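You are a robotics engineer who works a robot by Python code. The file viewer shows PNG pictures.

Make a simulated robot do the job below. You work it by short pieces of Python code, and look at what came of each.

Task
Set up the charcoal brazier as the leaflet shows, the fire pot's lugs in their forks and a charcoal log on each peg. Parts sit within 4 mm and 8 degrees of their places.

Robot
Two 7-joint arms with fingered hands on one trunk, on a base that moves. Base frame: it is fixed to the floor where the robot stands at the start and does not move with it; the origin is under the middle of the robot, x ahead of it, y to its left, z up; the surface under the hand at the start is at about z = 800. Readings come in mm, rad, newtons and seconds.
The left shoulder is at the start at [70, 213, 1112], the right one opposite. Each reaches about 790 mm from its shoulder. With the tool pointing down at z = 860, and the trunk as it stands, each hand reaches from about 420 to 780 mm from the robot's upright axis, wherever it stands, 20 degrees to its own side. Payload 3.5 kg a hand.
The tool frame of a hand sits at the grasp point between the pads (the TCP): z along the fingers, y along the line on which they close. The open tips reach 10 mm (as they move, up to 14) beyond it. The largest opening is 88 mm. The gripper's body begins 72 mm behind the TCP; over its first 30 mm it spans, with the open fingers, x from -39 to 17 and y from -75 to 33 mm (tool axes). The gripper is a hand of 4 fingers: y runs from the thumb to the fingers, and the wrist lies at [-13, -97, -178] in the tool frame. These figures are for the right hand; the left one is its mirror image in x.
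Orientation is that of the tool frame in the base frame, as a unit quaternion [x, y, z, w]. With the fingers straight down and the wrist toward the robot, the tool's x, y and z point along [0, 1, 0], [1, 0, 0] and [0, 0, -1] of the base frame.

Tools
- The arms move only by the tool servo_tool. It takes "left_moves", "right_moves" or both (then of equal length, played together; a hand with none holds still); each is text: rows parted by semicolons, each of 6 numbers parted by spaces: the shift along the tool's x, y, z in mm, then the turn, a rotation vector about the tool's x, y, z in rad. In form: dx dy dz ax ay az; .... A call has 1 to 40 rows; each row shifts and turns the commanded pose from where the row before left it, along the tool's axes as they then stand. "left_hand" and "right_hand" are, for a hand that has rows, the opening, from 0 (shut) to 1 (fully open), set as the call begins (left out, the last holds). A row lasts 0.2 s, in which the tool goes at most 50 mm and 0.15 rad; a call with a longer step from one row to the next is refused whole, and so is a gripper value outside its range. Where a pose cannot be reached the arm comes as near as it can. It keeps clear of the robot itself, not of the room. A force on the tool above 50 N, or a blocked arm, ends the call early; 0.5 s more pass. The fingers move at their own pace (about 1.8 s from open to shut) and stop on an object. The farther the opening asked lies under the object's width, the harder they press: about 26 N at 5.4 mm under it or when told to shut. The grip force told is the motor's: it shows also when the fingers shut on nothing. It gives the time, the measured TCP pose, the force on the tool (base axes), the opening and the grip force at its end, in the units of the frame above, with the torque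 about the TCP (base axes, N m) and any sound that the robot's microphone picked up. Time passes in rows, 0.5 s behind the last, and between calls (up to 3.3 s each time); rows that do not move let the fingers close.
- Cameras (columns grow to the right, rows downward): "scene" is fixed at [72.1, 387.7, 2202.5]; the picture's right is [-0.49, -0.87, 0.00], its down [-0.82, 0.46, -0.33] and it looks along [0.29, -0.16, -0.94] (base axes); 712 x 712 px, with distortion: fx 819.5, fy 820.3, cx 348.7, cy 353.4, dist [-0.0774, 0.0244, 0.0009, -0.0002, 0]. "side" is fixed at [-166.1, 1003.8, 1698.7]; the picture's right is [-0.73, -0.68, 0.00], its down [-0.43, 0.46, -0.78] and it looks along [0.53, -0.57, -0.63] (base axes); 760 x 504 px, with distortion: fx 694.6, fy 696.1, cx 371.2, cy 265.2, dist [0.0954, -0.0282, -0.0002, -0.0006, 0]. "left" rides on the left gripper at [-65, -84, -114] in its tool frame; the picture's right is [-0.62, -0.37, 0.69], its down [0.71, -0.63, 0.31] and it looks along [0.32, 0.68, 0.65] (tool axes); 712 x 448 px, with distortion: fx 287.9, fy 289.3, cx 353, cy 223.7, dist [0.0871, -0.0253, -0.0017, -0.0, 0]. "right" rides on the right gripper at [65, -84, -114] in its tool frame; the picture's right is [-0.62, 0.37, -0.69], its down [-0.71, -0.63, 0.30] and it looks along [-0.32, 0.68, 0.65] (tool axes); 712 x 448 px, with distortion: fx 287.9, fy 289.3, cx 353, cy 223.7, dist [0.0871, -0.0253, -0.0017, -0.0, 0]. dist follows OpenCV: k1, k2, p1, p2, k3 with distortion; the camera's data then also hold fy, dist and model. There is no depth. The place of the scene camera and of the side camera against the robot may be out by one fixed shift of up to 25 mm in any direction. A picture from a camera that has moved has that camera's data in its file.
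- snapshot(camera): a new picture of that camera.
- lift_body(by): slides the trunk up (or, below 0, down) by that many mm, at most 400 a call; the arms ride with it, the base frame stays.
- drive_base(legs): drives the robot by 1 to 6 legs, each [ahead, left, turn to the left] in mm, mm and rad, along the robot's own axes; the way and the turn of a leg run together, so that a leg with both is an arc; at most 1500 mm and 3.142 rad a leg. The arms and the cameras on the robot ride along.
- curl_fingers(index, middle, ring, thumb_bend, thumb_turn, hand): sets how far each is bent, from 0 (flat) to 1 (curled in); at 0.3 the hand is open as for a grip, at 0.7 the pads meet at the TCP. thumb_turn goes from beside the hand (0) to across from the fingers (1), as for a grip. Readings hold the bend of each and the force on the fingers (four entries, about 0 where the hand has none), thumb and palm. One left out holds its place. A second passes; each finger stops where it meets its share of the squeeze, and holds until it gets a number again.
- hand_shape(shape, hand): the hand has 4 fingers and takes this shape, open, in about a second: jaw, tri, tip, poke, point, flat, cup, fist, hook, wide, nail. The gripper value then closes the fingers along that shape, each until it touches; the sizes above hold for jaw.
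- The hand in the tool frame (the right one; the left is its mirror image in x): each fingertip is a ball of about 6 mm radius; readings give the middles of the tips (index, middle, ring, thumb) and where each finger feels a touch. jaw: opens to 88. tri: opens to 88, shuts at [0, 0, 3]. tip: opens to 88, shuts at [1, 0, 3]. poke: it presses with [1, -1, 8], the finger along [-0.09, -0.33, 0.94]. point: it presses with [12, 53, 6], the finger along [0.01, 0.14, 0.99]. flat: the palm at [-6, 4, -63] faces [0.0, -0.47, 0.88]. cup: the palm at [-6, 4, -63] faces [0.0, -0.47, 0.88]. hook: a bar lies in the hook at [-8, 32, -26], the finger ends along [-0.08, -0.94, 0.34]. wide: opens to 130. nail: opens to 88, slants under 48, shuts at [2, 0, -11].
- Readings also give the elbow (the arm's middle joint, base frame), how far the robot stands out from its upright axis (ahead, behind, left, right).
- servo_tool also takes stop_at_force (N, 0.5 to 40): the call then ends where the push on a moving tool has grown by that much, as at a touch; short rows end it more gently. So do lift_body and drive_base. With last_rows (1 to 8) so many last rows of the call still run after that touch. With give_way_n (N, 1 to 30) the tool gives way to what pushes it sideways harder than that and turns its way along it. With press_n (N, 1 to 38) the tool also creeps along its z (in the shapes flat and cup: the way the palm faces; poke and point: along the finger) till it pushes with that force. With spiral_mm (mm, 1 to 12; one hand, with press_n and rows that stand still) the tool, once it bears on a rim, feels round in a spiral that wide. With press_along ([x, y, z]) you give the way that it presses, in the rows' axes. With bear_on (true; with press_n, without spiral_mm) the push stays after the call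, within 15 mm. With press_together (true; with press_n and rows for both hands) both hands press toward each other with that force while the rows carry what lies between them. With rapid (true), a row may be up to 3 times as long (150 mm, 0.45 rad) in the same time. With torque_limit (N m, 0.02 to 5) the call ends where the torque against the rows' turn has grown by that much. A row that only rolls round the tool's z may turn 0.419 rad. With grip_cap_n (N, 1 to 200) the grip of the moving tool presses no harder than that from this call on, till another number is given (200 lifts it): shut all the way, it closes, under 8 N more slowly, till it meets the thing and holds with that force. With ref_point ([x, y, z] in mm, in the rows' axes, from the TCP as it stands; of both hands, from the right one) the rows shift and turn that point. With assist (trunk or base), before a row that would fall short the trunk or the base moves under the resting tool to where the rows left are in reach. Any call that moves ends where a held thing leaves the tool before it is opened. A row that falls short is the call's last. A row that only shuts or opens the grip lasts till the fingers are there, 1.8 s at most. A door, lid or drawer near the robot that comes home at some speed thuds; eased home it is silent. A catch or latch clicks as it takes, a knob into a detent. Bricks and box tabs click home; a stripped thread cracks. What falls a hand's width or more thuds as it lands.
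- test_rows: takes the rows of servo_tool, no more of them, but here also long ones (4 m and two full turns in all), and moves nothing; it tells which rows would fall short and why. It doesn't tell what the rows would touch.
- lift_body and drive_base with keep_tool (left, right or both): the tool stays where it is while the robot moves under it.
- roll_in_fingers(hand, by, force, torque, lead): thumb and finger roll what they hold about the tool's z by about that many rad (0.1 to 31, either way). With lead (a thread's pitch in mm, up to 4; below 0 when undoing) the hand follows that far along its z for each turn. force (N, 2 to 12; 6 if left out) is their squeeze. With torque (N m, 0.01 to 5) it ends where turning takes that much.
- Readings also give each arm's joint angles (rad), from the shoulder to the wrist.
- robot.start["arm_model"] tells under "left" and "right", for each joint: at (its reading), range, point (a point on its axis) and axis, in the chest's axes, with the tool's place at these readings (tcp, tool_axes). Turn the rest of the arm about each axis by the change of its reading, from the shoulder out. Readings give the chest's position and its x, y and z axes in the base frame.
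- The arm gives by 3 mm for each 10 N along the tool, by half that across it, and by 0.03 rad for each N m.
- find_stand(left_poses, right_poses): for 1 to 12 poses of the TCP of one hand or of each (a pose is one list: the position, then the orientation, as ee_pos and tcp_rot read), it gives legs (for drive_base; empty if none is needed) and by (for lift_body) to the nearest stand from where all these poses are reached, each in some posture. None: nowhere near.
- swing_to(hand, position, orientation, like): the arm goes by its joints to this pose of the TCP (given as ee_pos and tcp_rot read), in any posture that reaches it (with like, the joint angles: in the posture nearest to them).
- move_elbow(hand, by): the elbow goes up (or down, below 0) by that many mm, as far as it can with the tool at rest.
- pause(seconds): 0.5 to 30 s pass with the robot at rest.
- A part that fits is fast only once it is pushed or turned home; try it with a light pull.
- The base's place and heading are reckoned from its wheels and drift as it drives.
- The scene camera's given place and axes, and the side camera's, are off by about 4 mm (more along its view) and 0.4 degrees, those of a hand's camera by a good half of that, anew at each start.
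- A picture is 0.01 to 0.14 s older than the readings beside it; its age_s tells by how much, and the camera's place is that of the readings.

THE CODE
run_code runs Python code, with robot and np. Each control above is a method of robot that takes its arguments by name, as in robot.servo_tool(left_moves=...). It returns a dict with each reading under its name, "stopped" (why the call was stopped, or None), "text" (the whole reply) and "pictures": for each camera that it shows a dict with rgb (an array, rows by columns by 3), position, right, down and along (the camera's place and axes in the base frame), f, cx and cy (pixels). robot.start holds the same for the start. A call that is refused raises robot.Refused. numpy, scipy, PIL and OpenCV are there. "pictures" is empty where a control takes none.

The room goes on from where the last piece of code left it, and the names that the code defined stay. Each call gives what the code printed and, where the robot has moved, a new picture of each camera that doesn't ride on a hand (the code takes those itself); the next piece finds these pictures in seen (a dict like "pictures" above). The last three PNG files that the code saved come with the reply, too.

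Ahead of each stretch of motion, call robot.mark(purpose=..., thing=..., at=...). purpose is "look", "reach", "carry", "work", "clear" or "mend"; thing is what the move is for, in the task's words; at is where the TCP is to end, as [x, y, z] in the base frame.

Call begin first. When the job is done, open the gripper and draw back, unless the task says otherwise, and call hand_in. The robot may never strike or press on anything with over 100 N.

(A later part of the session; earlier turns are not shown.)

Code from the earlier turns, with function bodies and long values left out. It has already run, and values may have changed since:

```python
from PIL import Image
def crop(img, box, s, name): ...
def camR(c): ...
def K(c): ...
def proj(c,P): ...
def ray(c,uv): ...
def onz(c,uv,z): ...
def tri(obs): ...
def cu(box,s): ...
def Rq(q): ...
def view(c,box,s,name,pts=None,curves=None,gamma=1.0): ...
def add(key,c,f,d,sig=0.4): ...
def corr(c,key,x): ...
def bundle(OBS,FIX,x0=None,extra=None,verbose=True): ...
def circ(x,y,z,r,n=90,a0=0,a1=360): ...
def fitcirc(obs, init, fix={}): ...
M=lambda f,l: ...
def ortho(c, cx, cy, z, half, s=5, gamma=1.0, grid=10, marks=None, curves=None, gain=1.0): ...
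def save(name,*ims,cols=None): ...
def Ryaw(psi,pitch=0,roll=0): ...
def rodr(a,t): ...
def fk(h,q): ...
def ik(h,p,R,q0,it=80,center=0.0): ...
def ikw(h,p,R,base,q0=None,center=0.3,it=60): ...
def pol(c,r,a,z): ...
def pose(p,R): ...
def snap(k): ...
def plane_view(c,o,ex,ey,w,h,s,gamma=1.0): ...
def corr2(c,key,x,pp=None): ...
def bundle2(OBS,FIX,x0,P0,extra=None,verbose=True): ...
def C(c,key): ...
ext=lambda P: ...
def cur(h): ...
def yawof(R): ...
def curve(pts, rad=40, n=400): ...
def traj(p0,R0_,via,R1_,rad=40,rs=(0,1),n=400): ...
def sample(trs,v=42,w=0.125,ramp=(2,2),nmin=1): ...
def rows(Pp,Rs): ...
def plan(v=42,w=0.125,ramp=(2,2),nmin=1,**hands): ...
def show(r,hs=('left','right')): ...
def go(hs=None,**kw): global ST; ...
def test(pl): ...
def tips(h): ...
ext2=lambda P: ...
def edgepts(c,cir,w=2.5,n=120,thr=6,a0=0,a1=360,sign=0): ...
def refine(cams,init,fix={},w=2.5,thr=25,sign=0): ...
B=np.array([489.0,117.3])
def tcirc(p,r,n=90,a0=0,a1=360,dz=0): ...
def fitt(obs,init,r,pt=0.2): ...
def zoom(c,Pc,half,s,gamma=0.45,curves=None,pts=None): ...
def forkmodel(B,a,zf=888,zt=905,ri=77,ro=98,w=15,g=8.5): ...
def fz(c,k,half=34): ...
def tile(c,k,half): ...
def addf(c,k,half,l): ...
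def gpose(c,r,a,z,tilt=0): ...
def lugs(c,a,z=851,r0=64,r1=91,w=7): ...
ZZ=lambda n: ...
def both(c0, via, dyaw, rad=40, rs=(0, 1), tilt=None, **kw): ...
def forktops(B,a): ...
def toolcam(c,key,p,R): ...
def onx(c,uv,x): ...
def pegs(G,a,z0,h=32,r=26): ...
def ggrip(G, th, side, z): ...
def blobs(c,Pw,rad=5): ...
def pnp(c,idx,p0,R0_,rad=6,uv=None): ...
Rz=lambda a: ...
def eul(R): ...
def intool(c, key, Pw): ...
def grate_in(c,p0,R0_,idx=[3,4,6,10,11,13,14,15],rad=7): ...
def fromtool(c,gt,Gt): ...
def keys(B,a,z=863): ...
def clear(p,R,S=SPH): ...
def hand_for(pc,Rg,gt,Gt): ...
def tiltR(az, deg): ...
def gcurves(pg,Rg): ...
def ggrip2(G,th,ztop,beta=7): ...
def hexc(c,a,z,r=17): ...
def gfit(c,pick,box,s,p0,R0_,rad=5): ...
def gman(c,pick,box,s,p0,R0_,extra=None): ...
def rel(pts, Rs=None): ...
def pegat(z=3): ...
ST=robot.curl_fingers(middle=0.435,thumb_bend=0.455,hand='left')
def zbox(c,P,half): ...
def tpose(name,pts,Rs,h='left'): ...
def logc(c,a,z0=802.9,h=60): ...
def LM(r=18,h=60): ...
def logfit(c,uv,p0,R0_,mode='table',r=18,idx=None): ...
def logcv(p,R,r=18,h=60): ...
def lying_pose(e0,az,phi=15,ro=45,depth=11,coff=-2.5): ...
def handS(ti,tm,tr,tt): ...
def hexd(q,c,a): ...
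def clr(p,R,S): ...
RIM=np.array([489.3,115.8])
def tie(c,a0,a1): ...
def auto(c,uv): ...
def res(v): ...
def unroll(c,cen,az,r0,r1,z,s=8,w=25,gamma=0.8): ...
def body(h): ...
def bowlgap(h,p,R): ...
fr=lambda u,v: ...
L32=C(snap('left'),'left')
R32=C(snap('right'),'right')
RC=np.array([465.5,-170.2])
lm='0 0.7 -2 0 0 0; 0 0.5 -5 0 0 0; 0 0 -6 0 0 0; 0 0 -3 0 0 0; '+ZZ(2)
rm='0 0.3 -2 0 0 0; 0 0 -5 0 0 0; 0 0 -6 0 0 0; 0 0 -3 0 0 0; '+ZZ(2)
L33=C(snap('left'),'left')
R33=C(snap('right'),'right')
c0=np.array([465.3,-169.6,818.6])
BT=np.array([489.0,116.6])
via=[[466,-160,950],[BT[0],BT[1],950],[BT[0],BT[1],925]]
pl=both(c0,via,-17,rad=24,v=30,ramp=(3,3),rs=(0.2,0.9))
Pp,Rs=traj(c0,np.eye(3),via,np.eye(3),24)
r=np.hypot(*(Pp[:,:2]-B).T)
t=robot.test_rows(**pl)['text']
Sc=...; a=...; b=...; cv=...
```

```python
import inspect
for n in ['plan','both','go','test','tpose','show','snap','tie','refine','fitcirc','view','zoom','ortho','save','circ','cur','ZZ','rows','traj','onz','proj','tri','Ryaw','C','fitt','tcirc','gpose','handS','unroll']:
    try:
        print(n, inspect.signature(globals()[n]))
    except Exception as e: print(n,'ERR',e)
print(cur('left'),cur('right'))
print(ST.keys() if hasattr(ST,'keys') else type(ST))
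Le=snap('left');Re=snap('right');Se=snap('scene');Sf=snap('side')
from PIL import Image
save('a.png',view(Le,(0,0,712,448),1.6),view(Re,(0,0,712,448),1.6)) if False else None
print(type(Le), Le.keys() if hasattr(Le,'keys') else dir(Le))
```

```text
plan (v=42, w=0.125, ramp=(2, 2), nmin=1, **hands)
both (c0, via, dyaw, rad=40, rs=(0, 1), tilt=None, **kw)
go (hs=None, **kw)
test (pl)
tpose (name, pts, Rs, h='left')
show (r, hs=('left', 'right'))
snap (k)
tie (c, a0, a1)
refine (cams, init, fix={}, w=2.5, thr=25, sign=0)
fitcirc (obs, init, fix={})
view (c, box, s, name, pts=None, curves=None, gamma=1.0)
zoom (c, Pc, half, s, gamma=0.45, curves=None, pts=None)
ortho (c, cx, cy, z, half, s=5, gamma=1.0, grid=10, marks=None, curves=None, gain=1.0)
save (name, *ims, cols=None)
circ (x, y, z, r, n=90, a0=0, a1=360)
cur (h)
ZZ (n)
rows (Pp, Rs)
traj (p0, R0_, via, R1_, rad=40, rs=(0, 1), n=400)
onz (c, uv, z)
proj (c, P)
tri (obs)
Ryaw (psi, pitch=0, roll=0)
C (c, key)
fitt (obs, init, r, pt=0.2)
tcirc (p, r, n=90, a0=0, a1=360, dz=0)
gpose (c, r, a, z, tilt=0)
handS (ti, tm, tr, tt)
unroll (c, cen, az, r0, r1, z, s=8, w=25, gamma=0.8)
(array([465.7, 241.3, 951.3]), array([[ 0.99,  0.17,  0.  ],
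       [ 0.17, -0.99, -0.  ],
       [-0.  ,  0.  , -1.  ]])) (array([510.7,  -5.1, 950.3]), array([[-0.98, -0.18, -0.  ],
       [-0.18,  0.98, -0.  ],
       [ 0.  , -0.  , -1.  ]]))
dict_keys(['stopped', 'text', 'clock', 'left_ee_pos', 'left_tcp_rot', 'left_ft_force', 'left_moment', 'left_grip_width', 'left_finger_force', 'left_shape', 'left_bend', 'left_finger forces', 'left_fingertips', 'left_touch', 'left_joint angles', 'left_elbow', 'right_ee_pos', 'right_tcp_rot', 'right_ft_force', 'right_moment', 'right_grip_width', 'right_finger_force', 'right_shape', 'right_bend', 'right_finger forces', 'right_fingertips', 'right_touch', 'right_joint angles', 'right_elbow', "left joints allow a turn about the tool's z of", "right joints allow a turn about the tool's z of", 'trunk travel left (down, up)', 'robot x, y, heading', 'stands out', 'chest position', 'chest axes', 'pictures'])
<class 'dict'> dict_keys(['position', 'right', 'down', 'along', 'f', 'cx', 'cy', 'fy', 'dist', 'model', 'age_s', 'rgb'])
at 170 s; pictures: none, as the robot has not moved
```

```python
print(ST['text'])
print(B,RIM,BT)
import inspect
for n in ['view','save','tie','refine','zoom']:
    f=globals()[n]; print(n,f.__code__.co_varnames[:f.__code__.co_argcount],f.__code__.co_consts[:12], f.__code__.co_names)
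a=view(Le,(0,0,712,448),2,'le.png',gamma=0.8)
b=view(Re,(0,0,712,448),2,'re.png',gamma=0.8)
print(type(a))
```

```text
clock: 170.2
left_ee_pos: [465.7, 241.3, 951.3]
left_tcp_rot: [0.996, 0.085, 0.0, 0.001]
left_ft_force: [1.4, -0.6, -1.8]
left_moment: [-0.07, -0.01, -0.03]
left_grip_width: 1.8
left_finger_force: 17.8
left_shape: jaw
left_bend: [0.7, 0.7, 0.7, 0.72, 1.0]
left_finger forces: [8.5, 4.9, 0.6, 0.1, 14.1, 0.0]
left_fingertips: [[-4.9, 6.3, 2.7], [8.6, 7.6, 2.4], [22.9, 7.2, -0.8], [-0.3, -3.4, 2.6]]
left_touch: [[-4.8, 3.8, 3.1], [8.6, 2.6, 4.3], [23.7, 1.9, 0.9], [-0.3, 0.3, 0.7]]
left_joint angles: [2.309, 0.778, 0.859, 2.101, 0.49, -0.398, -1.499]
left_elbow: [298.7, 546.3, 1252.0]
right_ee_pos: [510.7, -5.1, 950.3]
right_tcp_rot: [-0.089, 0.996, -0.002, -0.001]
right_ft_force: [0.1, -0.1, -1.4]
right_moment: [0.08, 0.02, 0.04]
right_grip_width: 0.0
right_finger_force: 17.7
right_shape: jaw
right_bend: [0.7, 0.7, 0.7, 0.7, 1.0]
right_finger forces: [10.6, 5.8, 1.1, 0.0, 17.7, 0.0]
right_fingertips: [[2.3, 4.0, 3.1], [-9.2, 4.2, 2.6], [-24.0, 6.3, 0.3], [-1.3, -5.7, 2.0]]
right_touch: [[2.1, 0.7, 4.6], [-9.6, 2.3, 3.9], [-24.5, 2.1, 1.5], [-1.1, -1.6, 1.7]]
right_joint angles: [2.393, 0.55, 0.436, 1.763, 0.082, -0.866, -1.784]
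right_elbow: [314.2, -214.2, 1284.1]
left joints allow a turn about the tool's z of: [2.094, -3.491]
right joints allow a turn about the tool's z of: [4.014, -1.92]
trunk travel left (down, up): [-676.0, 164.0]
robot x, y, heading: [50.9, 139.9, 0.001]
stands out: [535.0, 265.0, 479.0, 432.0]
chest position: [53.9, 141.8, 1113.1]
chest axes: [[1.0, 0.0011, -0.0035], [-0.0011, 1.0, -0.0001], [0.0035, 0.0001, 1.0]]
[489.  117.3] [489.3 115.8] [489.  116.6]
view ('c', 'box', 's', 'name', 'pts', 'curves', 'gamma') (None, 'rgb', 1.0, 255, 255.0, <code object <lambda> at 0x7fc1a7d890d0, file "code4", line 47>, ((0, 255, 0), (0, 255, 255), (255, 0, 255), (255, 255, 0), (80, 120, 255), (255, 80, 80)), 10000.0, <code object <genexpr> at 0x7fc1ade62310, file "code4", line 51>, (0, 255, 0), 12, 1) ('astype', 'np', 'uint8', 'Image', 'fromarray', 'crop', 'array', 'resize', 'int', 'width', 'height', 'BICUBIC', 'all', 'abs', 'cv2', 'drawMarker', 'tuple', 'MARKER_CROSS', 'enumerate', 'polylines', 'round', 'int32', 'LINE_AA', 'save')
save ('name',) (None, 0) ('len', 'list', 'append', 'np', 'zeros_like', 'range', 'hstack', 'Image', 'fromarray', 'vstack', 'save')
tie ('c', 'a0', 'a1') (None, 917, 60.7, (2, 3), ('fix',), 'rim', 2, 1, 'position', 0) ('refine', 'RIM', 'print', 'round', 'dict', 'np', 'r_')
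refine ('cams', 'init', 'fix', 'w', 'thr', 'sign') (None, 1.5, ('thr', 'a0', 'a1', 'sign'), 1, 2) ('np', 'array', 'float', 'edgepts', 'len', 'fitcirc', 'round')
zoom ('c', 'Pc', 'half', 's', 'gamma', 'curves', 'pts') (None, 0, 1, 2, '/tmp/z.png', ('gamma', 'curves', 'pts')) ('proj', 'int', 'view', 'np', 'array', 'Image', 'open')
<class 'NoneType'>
at 170 s; pictures: le.png, re.png
```

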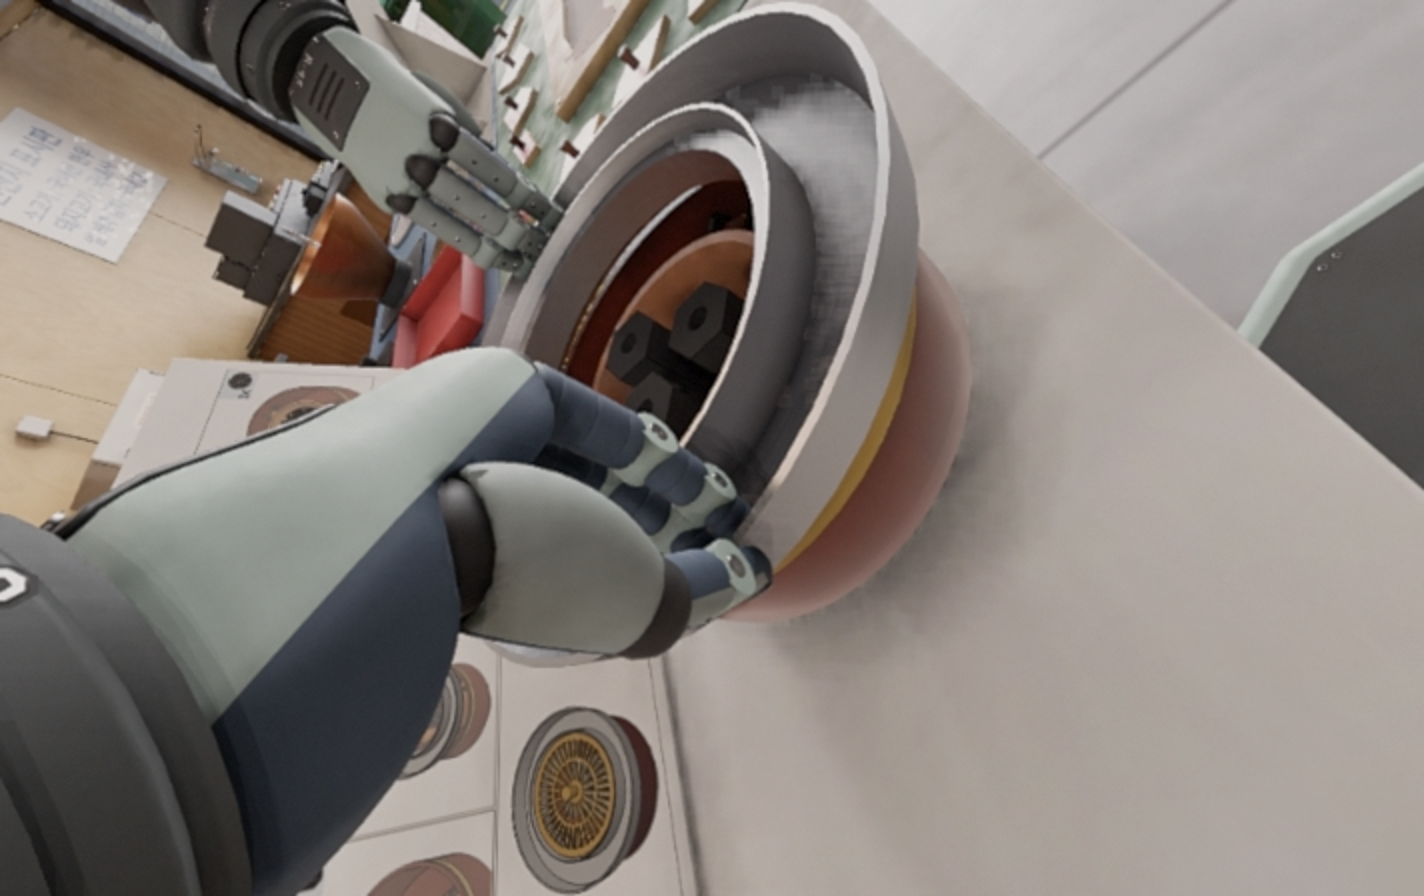

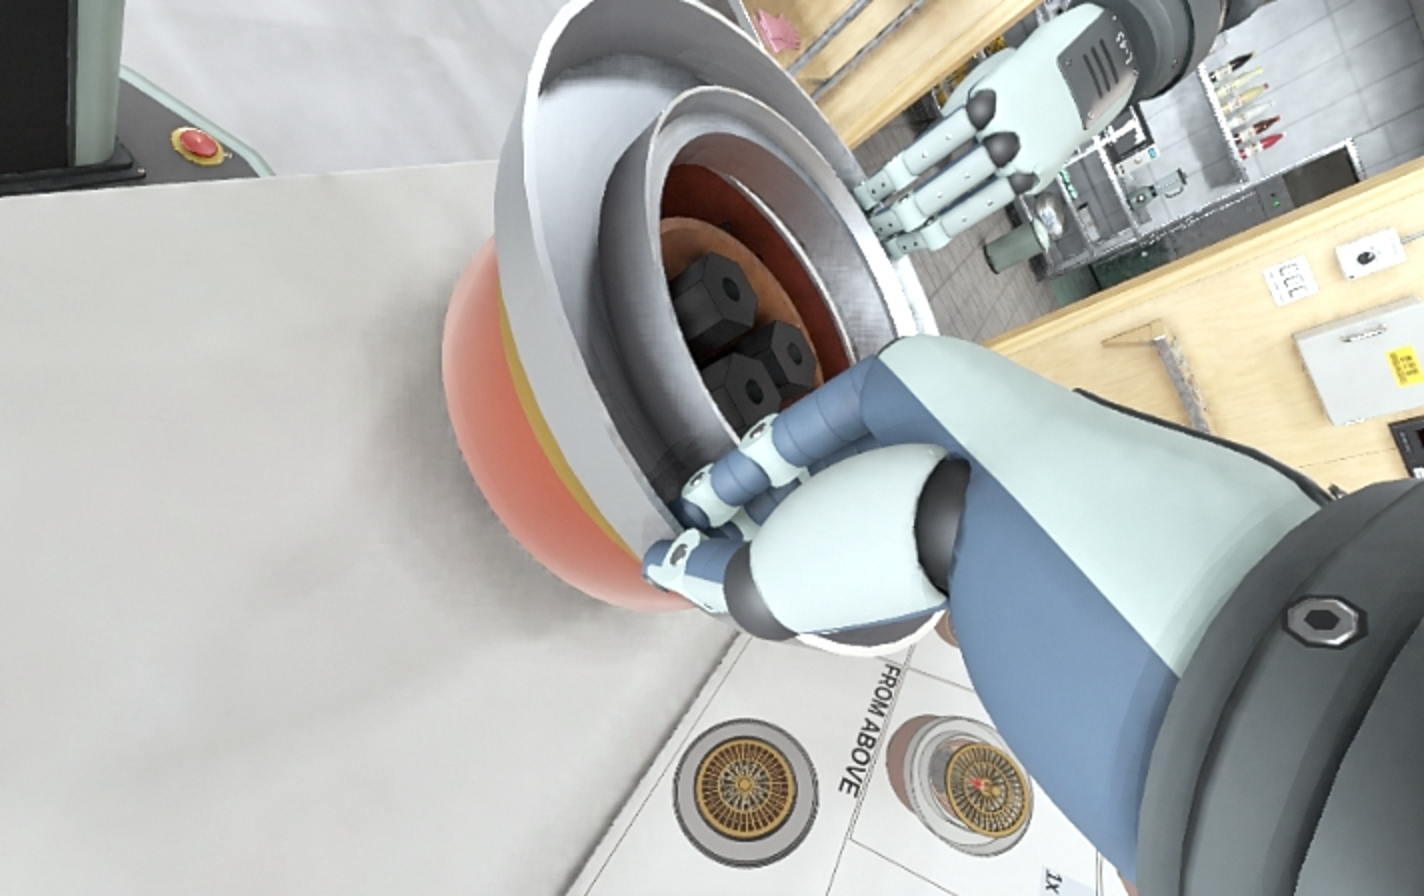

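```python
dz=123.5
def ringcurves(c,dz):
    return [circ(c[0],c[1],835.3+dz,128.5),circ(c[0],c[1],835.3+dz,125),circ(c[0],c[1],837+dz,88),circ(c[0],c[1],830+dz,79.5),circ(RIM[0],RIM[1],917,66),circ(B[0],B[1],916.8,98.5)]
view(Le,(220,0,520,340),3.5,'le.png',gamma=0.6,curves=ringcurves(BT,dz))
view(Re,(200,0,500,340),3.5,'re.png',gamma=0.7,curves=ringcurves(BT,dz))
z=zoom(Se,[489,117,940],70,7,gamma=0.8)
z2=zoom(Se,[489,117,940],70,7,gamma=0.8,curves=ringcurves(BT,dz))
save('se.png',z,z2)
```

```text
at 170 s; pictures: re.png, z.png, se.png
```

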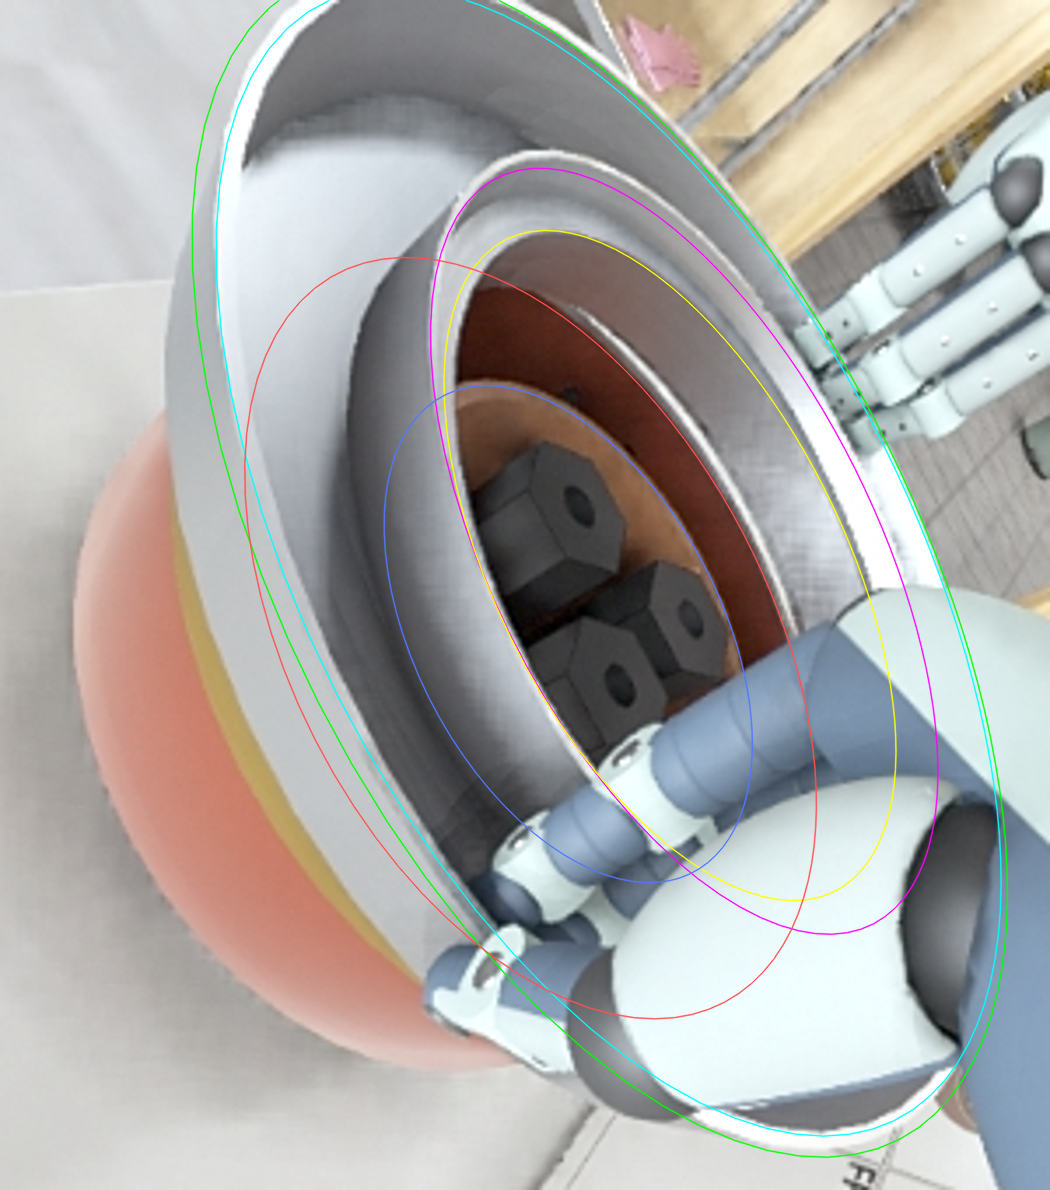

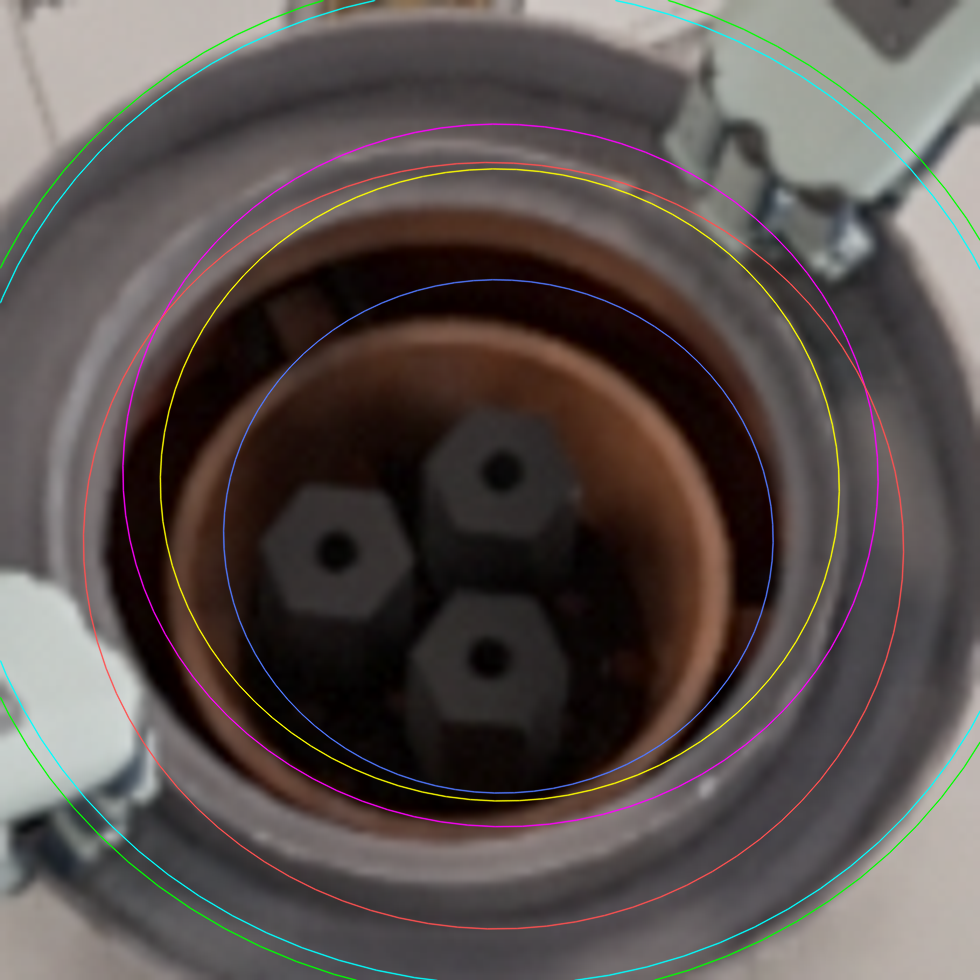

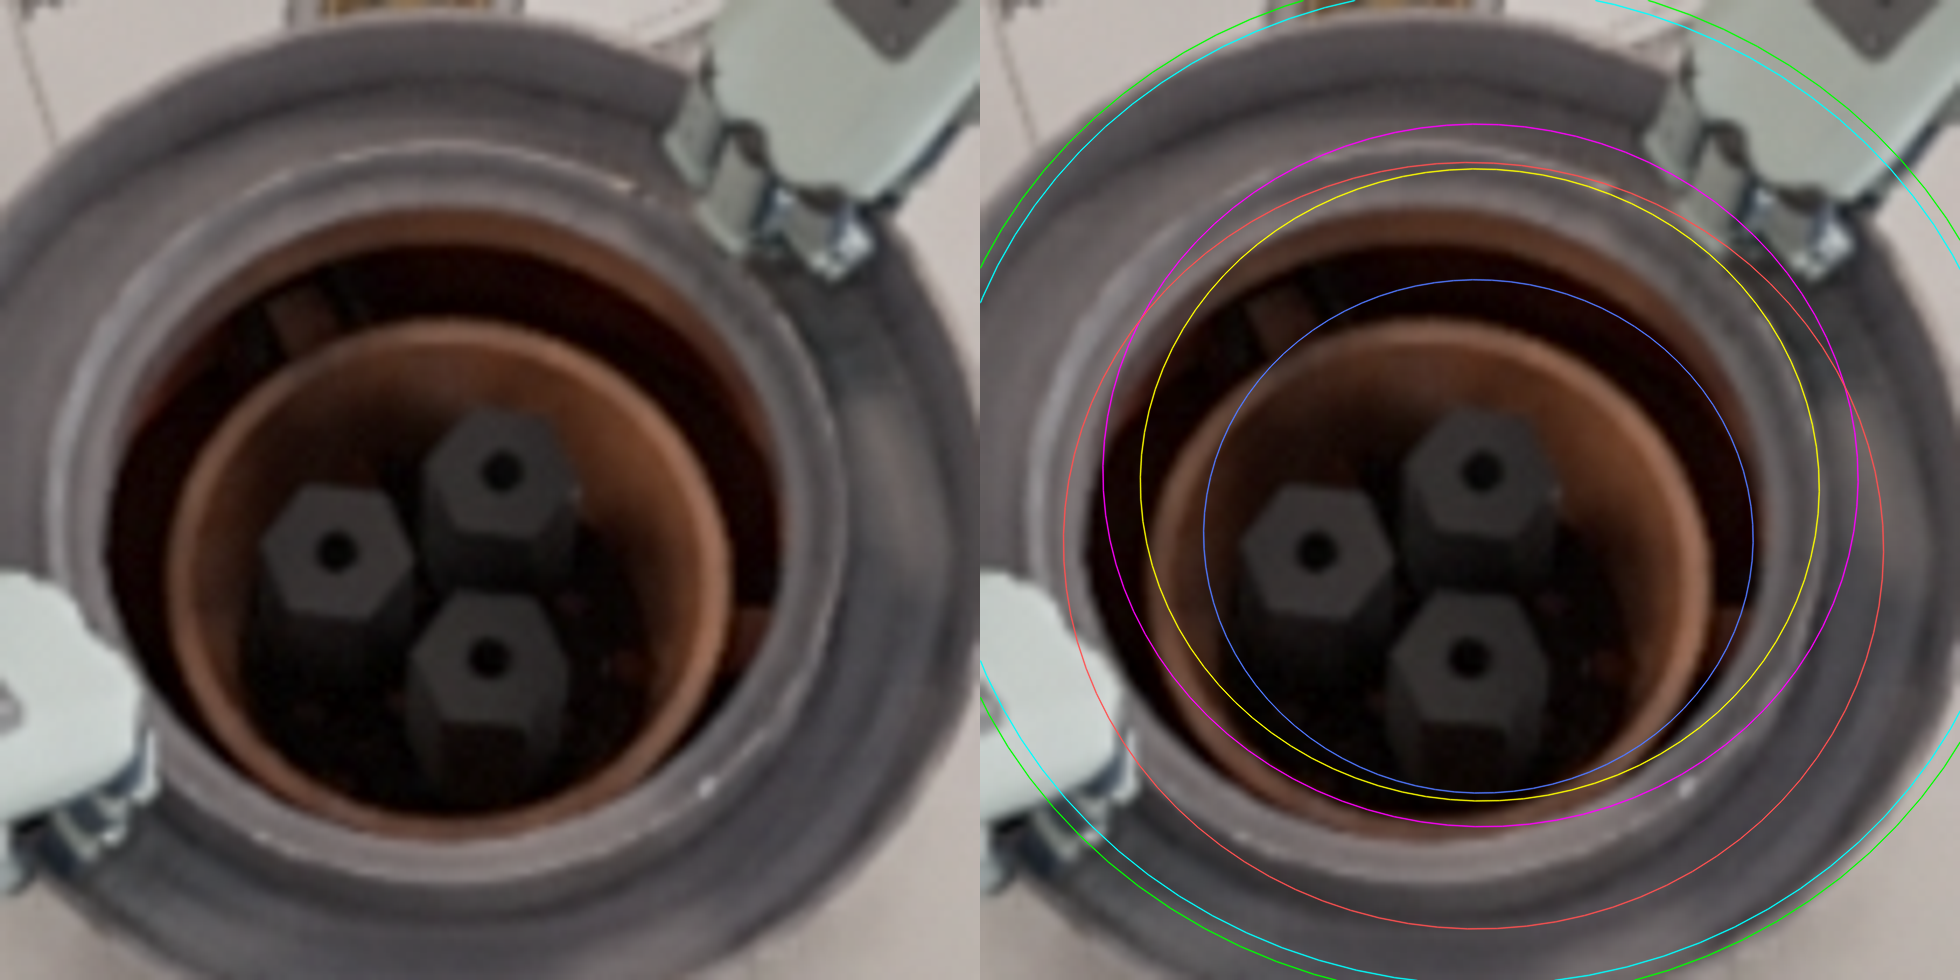

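```python
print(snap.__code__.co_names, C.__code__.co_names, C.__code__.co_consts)
Sg=C(Se,'scene')
print(Sg['position'],Se['position'], Sc['position'] if 'position' in Sc else None)
z2=zoom(Sg,[489,117,940],85,6,gamma=0.8,curves=ringcurves(BT,dz))
save('se.png',z2)
view(Le,(220,0,520,340),3.5,'le.png',gamma=0.6,curves=ringcurves(BT,dz))
```

```text
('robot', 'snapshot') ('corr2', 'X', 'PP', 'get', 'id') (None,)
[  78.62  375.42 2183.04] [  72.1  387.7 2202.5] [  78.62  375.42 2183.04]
at 170 s; pictures: z.png, se.png, le.png
```

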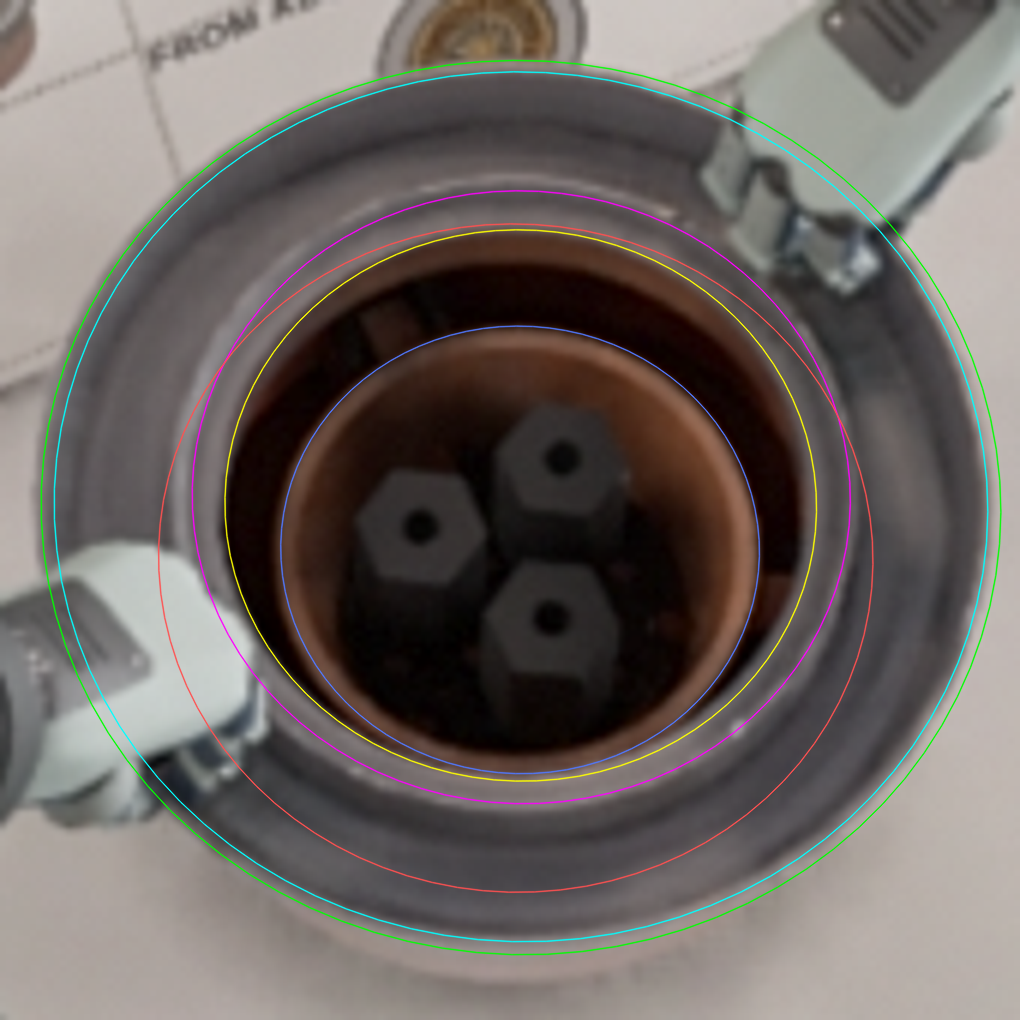

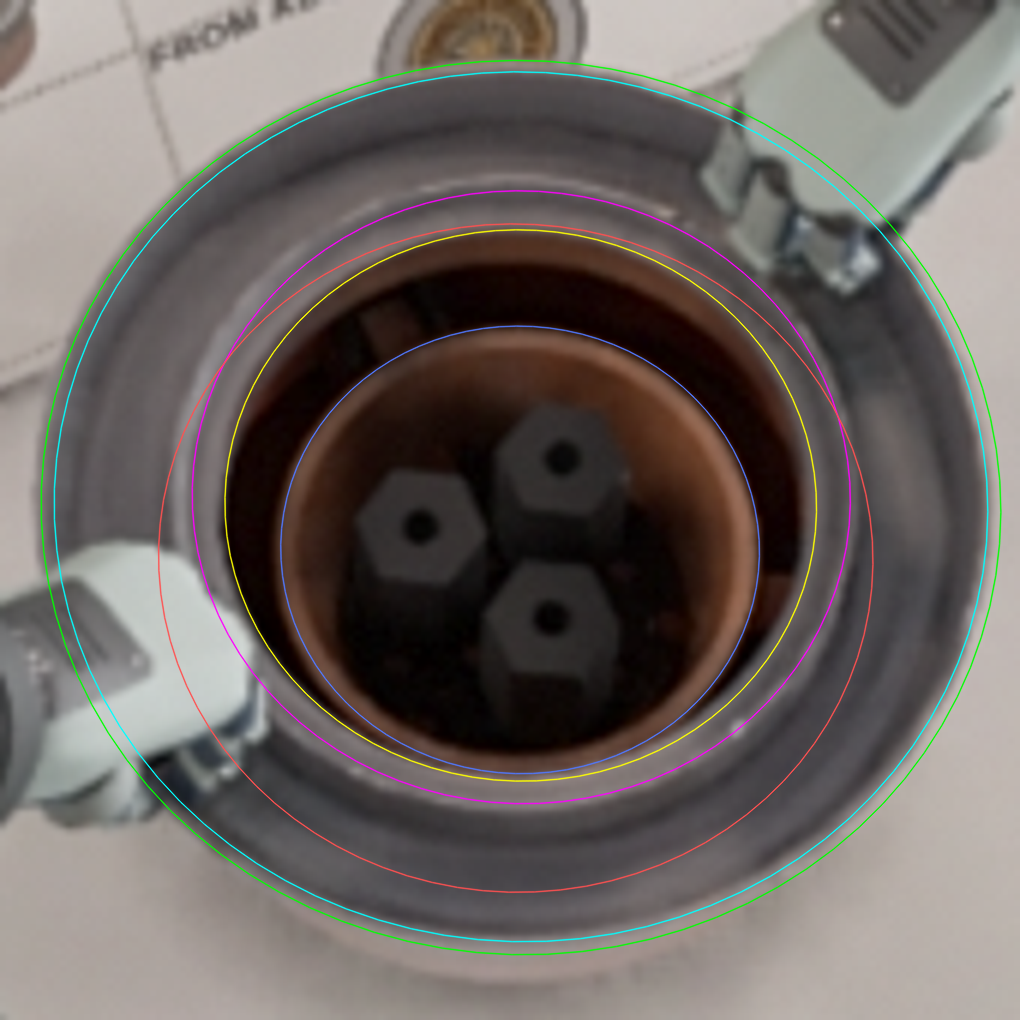

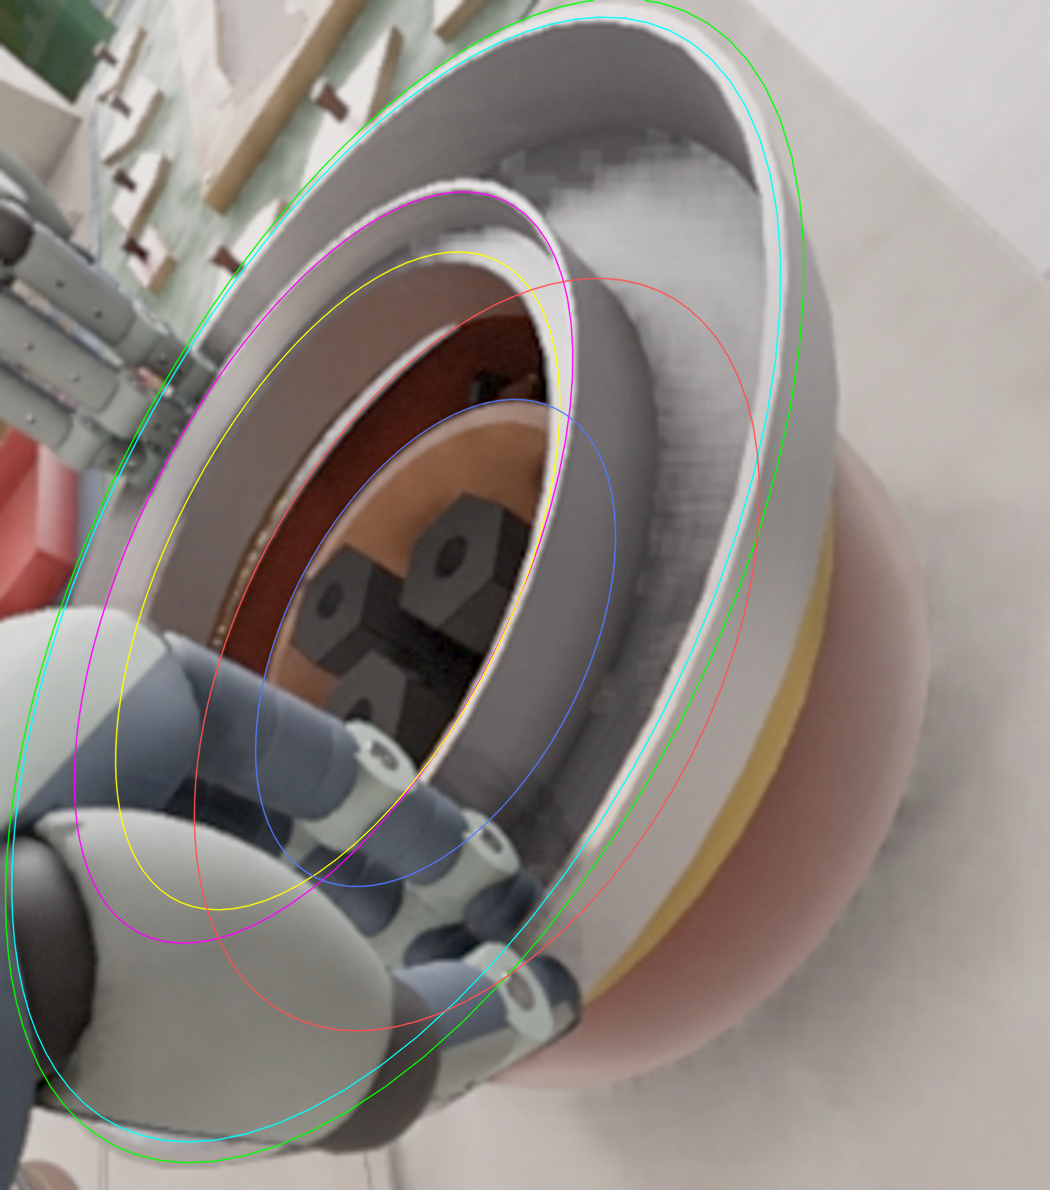

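```python
robot.mark(purpose='carry',thing='steel ring',at=[465.7,241.3,933.5])
steps=[1,2,2,2,2,2,2,1.5,1.5,1.5,1,1,1,1]
rw='; '.join(f'0 0 {s} 0 0 0' for s in steps)
pl=dict(left_moves=rw,right_moves=rw)
t=robot.test_rows(**pl)['text']; print(t)
if t.count('every row is in reach')>=1 and 'short' not in t:
    r=go(**pl,stop_at_force=3)
    print(r['text'])
```

```text
every row is in reach
left fingertips at the last pose, as now bent (base frame): [[462.0, 233.0, 927.0], [476.0, 235.0, 927.0], [490.0, 238.0, 930.0], [465.0, 244.0, 928.0]]
right fingertips at the last pose, as now bent (base frame): [[506.0, -4.0, 926.0], [518.0, -1.0, 926.0], [533.0, 3.0, 928.0], [512.0, -13.0, 927.0]]
t 172.2 stopped: stopped in row 8 (right hand): the force on the tool changed by as much as was asked; the commanded pose now lies on the row's line, as far along as the tool got
  left [465.9 239.  941.3] yaw -80.2 z-axis [ 0. -0. -1.] F [-0.1, -1.5, -1.8] M [-0.03, 0.0, -0.01] w 1.9 gf 18.0 ff [8.5, 5.4, 0.9, 0.0, 13.7, 0.0]
    tips [[-4.9, 6.3, 2.7], [9.3, 8.0, 3.0], [22.9, 7.2, -0.8], [-0.3, -3.4, 2.6]] q [2.286, 0.773, 0.846, 2.105, 0.475, -0.372, -1.511]
  right [510.   -7.4 941.5] yaw 100.1 z-axis [-0. -0. -1.] F [0.6, 1.4, -0.8] M [0.04, -0.04, 0.0] w 0.0 gf 18.0 ff [12.1, 6.0, 1.0, 0.0, 17.7, 0.0]
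    tips [[3.3, 5.3, 2.9], [-9.3, 5.5, 2.6], [-24.0, 6.3, 0.3], [-1.7, -5.8, 2.1]] q [2.379, 0.552, 0.424, 1.772, 0.073, -0.843, -1.796]
  > left_touch: [[-5.6, 3.2, 2.8], [8.5, 2.4, 2.7], [24.7, 2.9, 0.8], [-0.1, -0.4, 1.0]]
  > right_touch: [[1.9, 2.7, 3.9], [-9.5, 2.2, 4.1], [-24.0, 1.4, 2.2], [-1.4, -1.8, 0.9]]
  > left joints allow a turn about the tool's z of: [2.094, -4.887]
  > right joints allow a turn about the tool's z of: [4.014, -1.745]
  > stopped in row 8 (right hand): the force on the tool changed by as much as was asked; the commanded pose now lies on the row's line, as far along as the tool got
clock: 172.2
left_ee_pos: [465.9, 239.0, 941.3]
left_tcp_rot: [0.996, 0.085, 0.0, 0.001]
left_ft_force: [-0.1, -1.5, -1.8]
left_moment: [-0.03, 0.0, -0.01]
left_grip_width: 1.9
left_finger_force: 18.0
left_shape: jaw
left_bend: [0.7, 0.7, 0.7, 0.72, 1.0]
left_finger forces: [8.5, 5.4, 0.9, 0.0, 13.7, 0.0]
left_fingertips: [[-4.9, 6.3, 2.7], [9.3, 8.0, 3.0], [22.9, 7.2, -0.8], [-0.3, -3.4, 2.6]]
left_touch: [[-5.6, 3.2, 2.8], [8.5, 2.4, 2.7], [24.7, 2.9, 0.8], [-0.1, -0.4, 1.0]]
left_joint angles: [2.286, 0.773, 0.846, 2.105, 0.475, -0.372, -1.511]
left_elbow: [302.9, 547.5, 1247.3]
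right_ee_pos: [510.0, -7.4, 941.5]
right_tcp_rot: [-0.088, 0.996, -0.002, -0.001]
right_ft_force: [0.6, 1.4, -0.8]
right_moment: [0.04, -0.04, 0.0]
right_grip_width: 0.0
right_finger_force: 18.0
right_shape: jaw
right_bend: [0.7, 0.7, 0.69, 0.71, 1.0]
right_finger forces: [12.1, 6.0, 1.0, 0.0, 17.7, 0.0]
right_fingertips: [[3.3, 5.3, 2.9], [-9.3, 5.5, 2.6], [-24.0, 6.3, 0.3], [-1.7, -5.8, 2.1]]
right_touch: [[1.9, 2.7, 3.9], [-9.5, 2.2, 4.1], [-24.0, 1.4, 2.2], [-1.4, -1.8, 0.9]]
right_joint angles: [2.379, 0.552, 0.424, 1.772, 0.073, -0.843, -1.796]
right_elbow: [318.2, -215.6, 1281.7]
left joints allow a turn about the tool's z of: [2.094, -4.887]
right joints allow a turn about the tool's z of: [4.014, -1.745]
trunk travel left (down, up): [-676.0, 164.0]
robot x, y, heading: [50.9, 139.9, 0.001]
stands out: [533.0, 265.0, 478.0, 432.0]
chest position: [53.7, 141.7, 1113.1]
chest axes: [[1.0, 0.001, -0.0033], [-0.001, 1.0, 0.0], [0.0033, 0.0, 1.0]]
stopped in row 8 (right hand): the force on the tool changed by as much as was asked; the commanded pose now lies on the row's line, as far along as the tool got
at 172 s; pictures: scene, side
```

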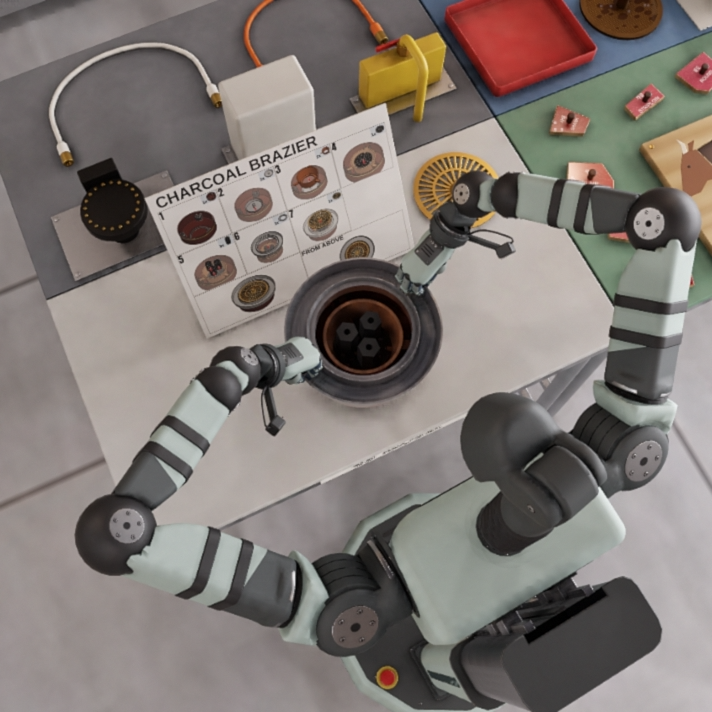

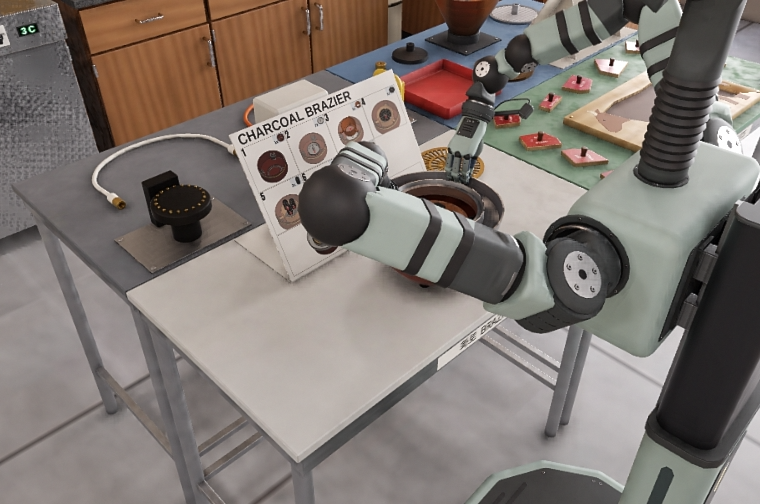

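```python
L35=snap('left');R35=snap('right');Sg=C(snap('scene'),'scene');Sh=C(snap('side'),'side')
dz=113.5
view(L35,(220,0,520,340),3.5,'le.png',gamma=0.6,curves=ringcurves(BT,dz))
view(R35,(200,0,500,340),3.5,'re.png',gamma=0.7,curves=ringcurves(BT,dz))
z2=zoom(Sg,[489,117,940],85,6,gamma=0.8,curves=ringcurves(BT,dz))
```

```text
at 172 s; pictures: le.png, re.png, z.png
```

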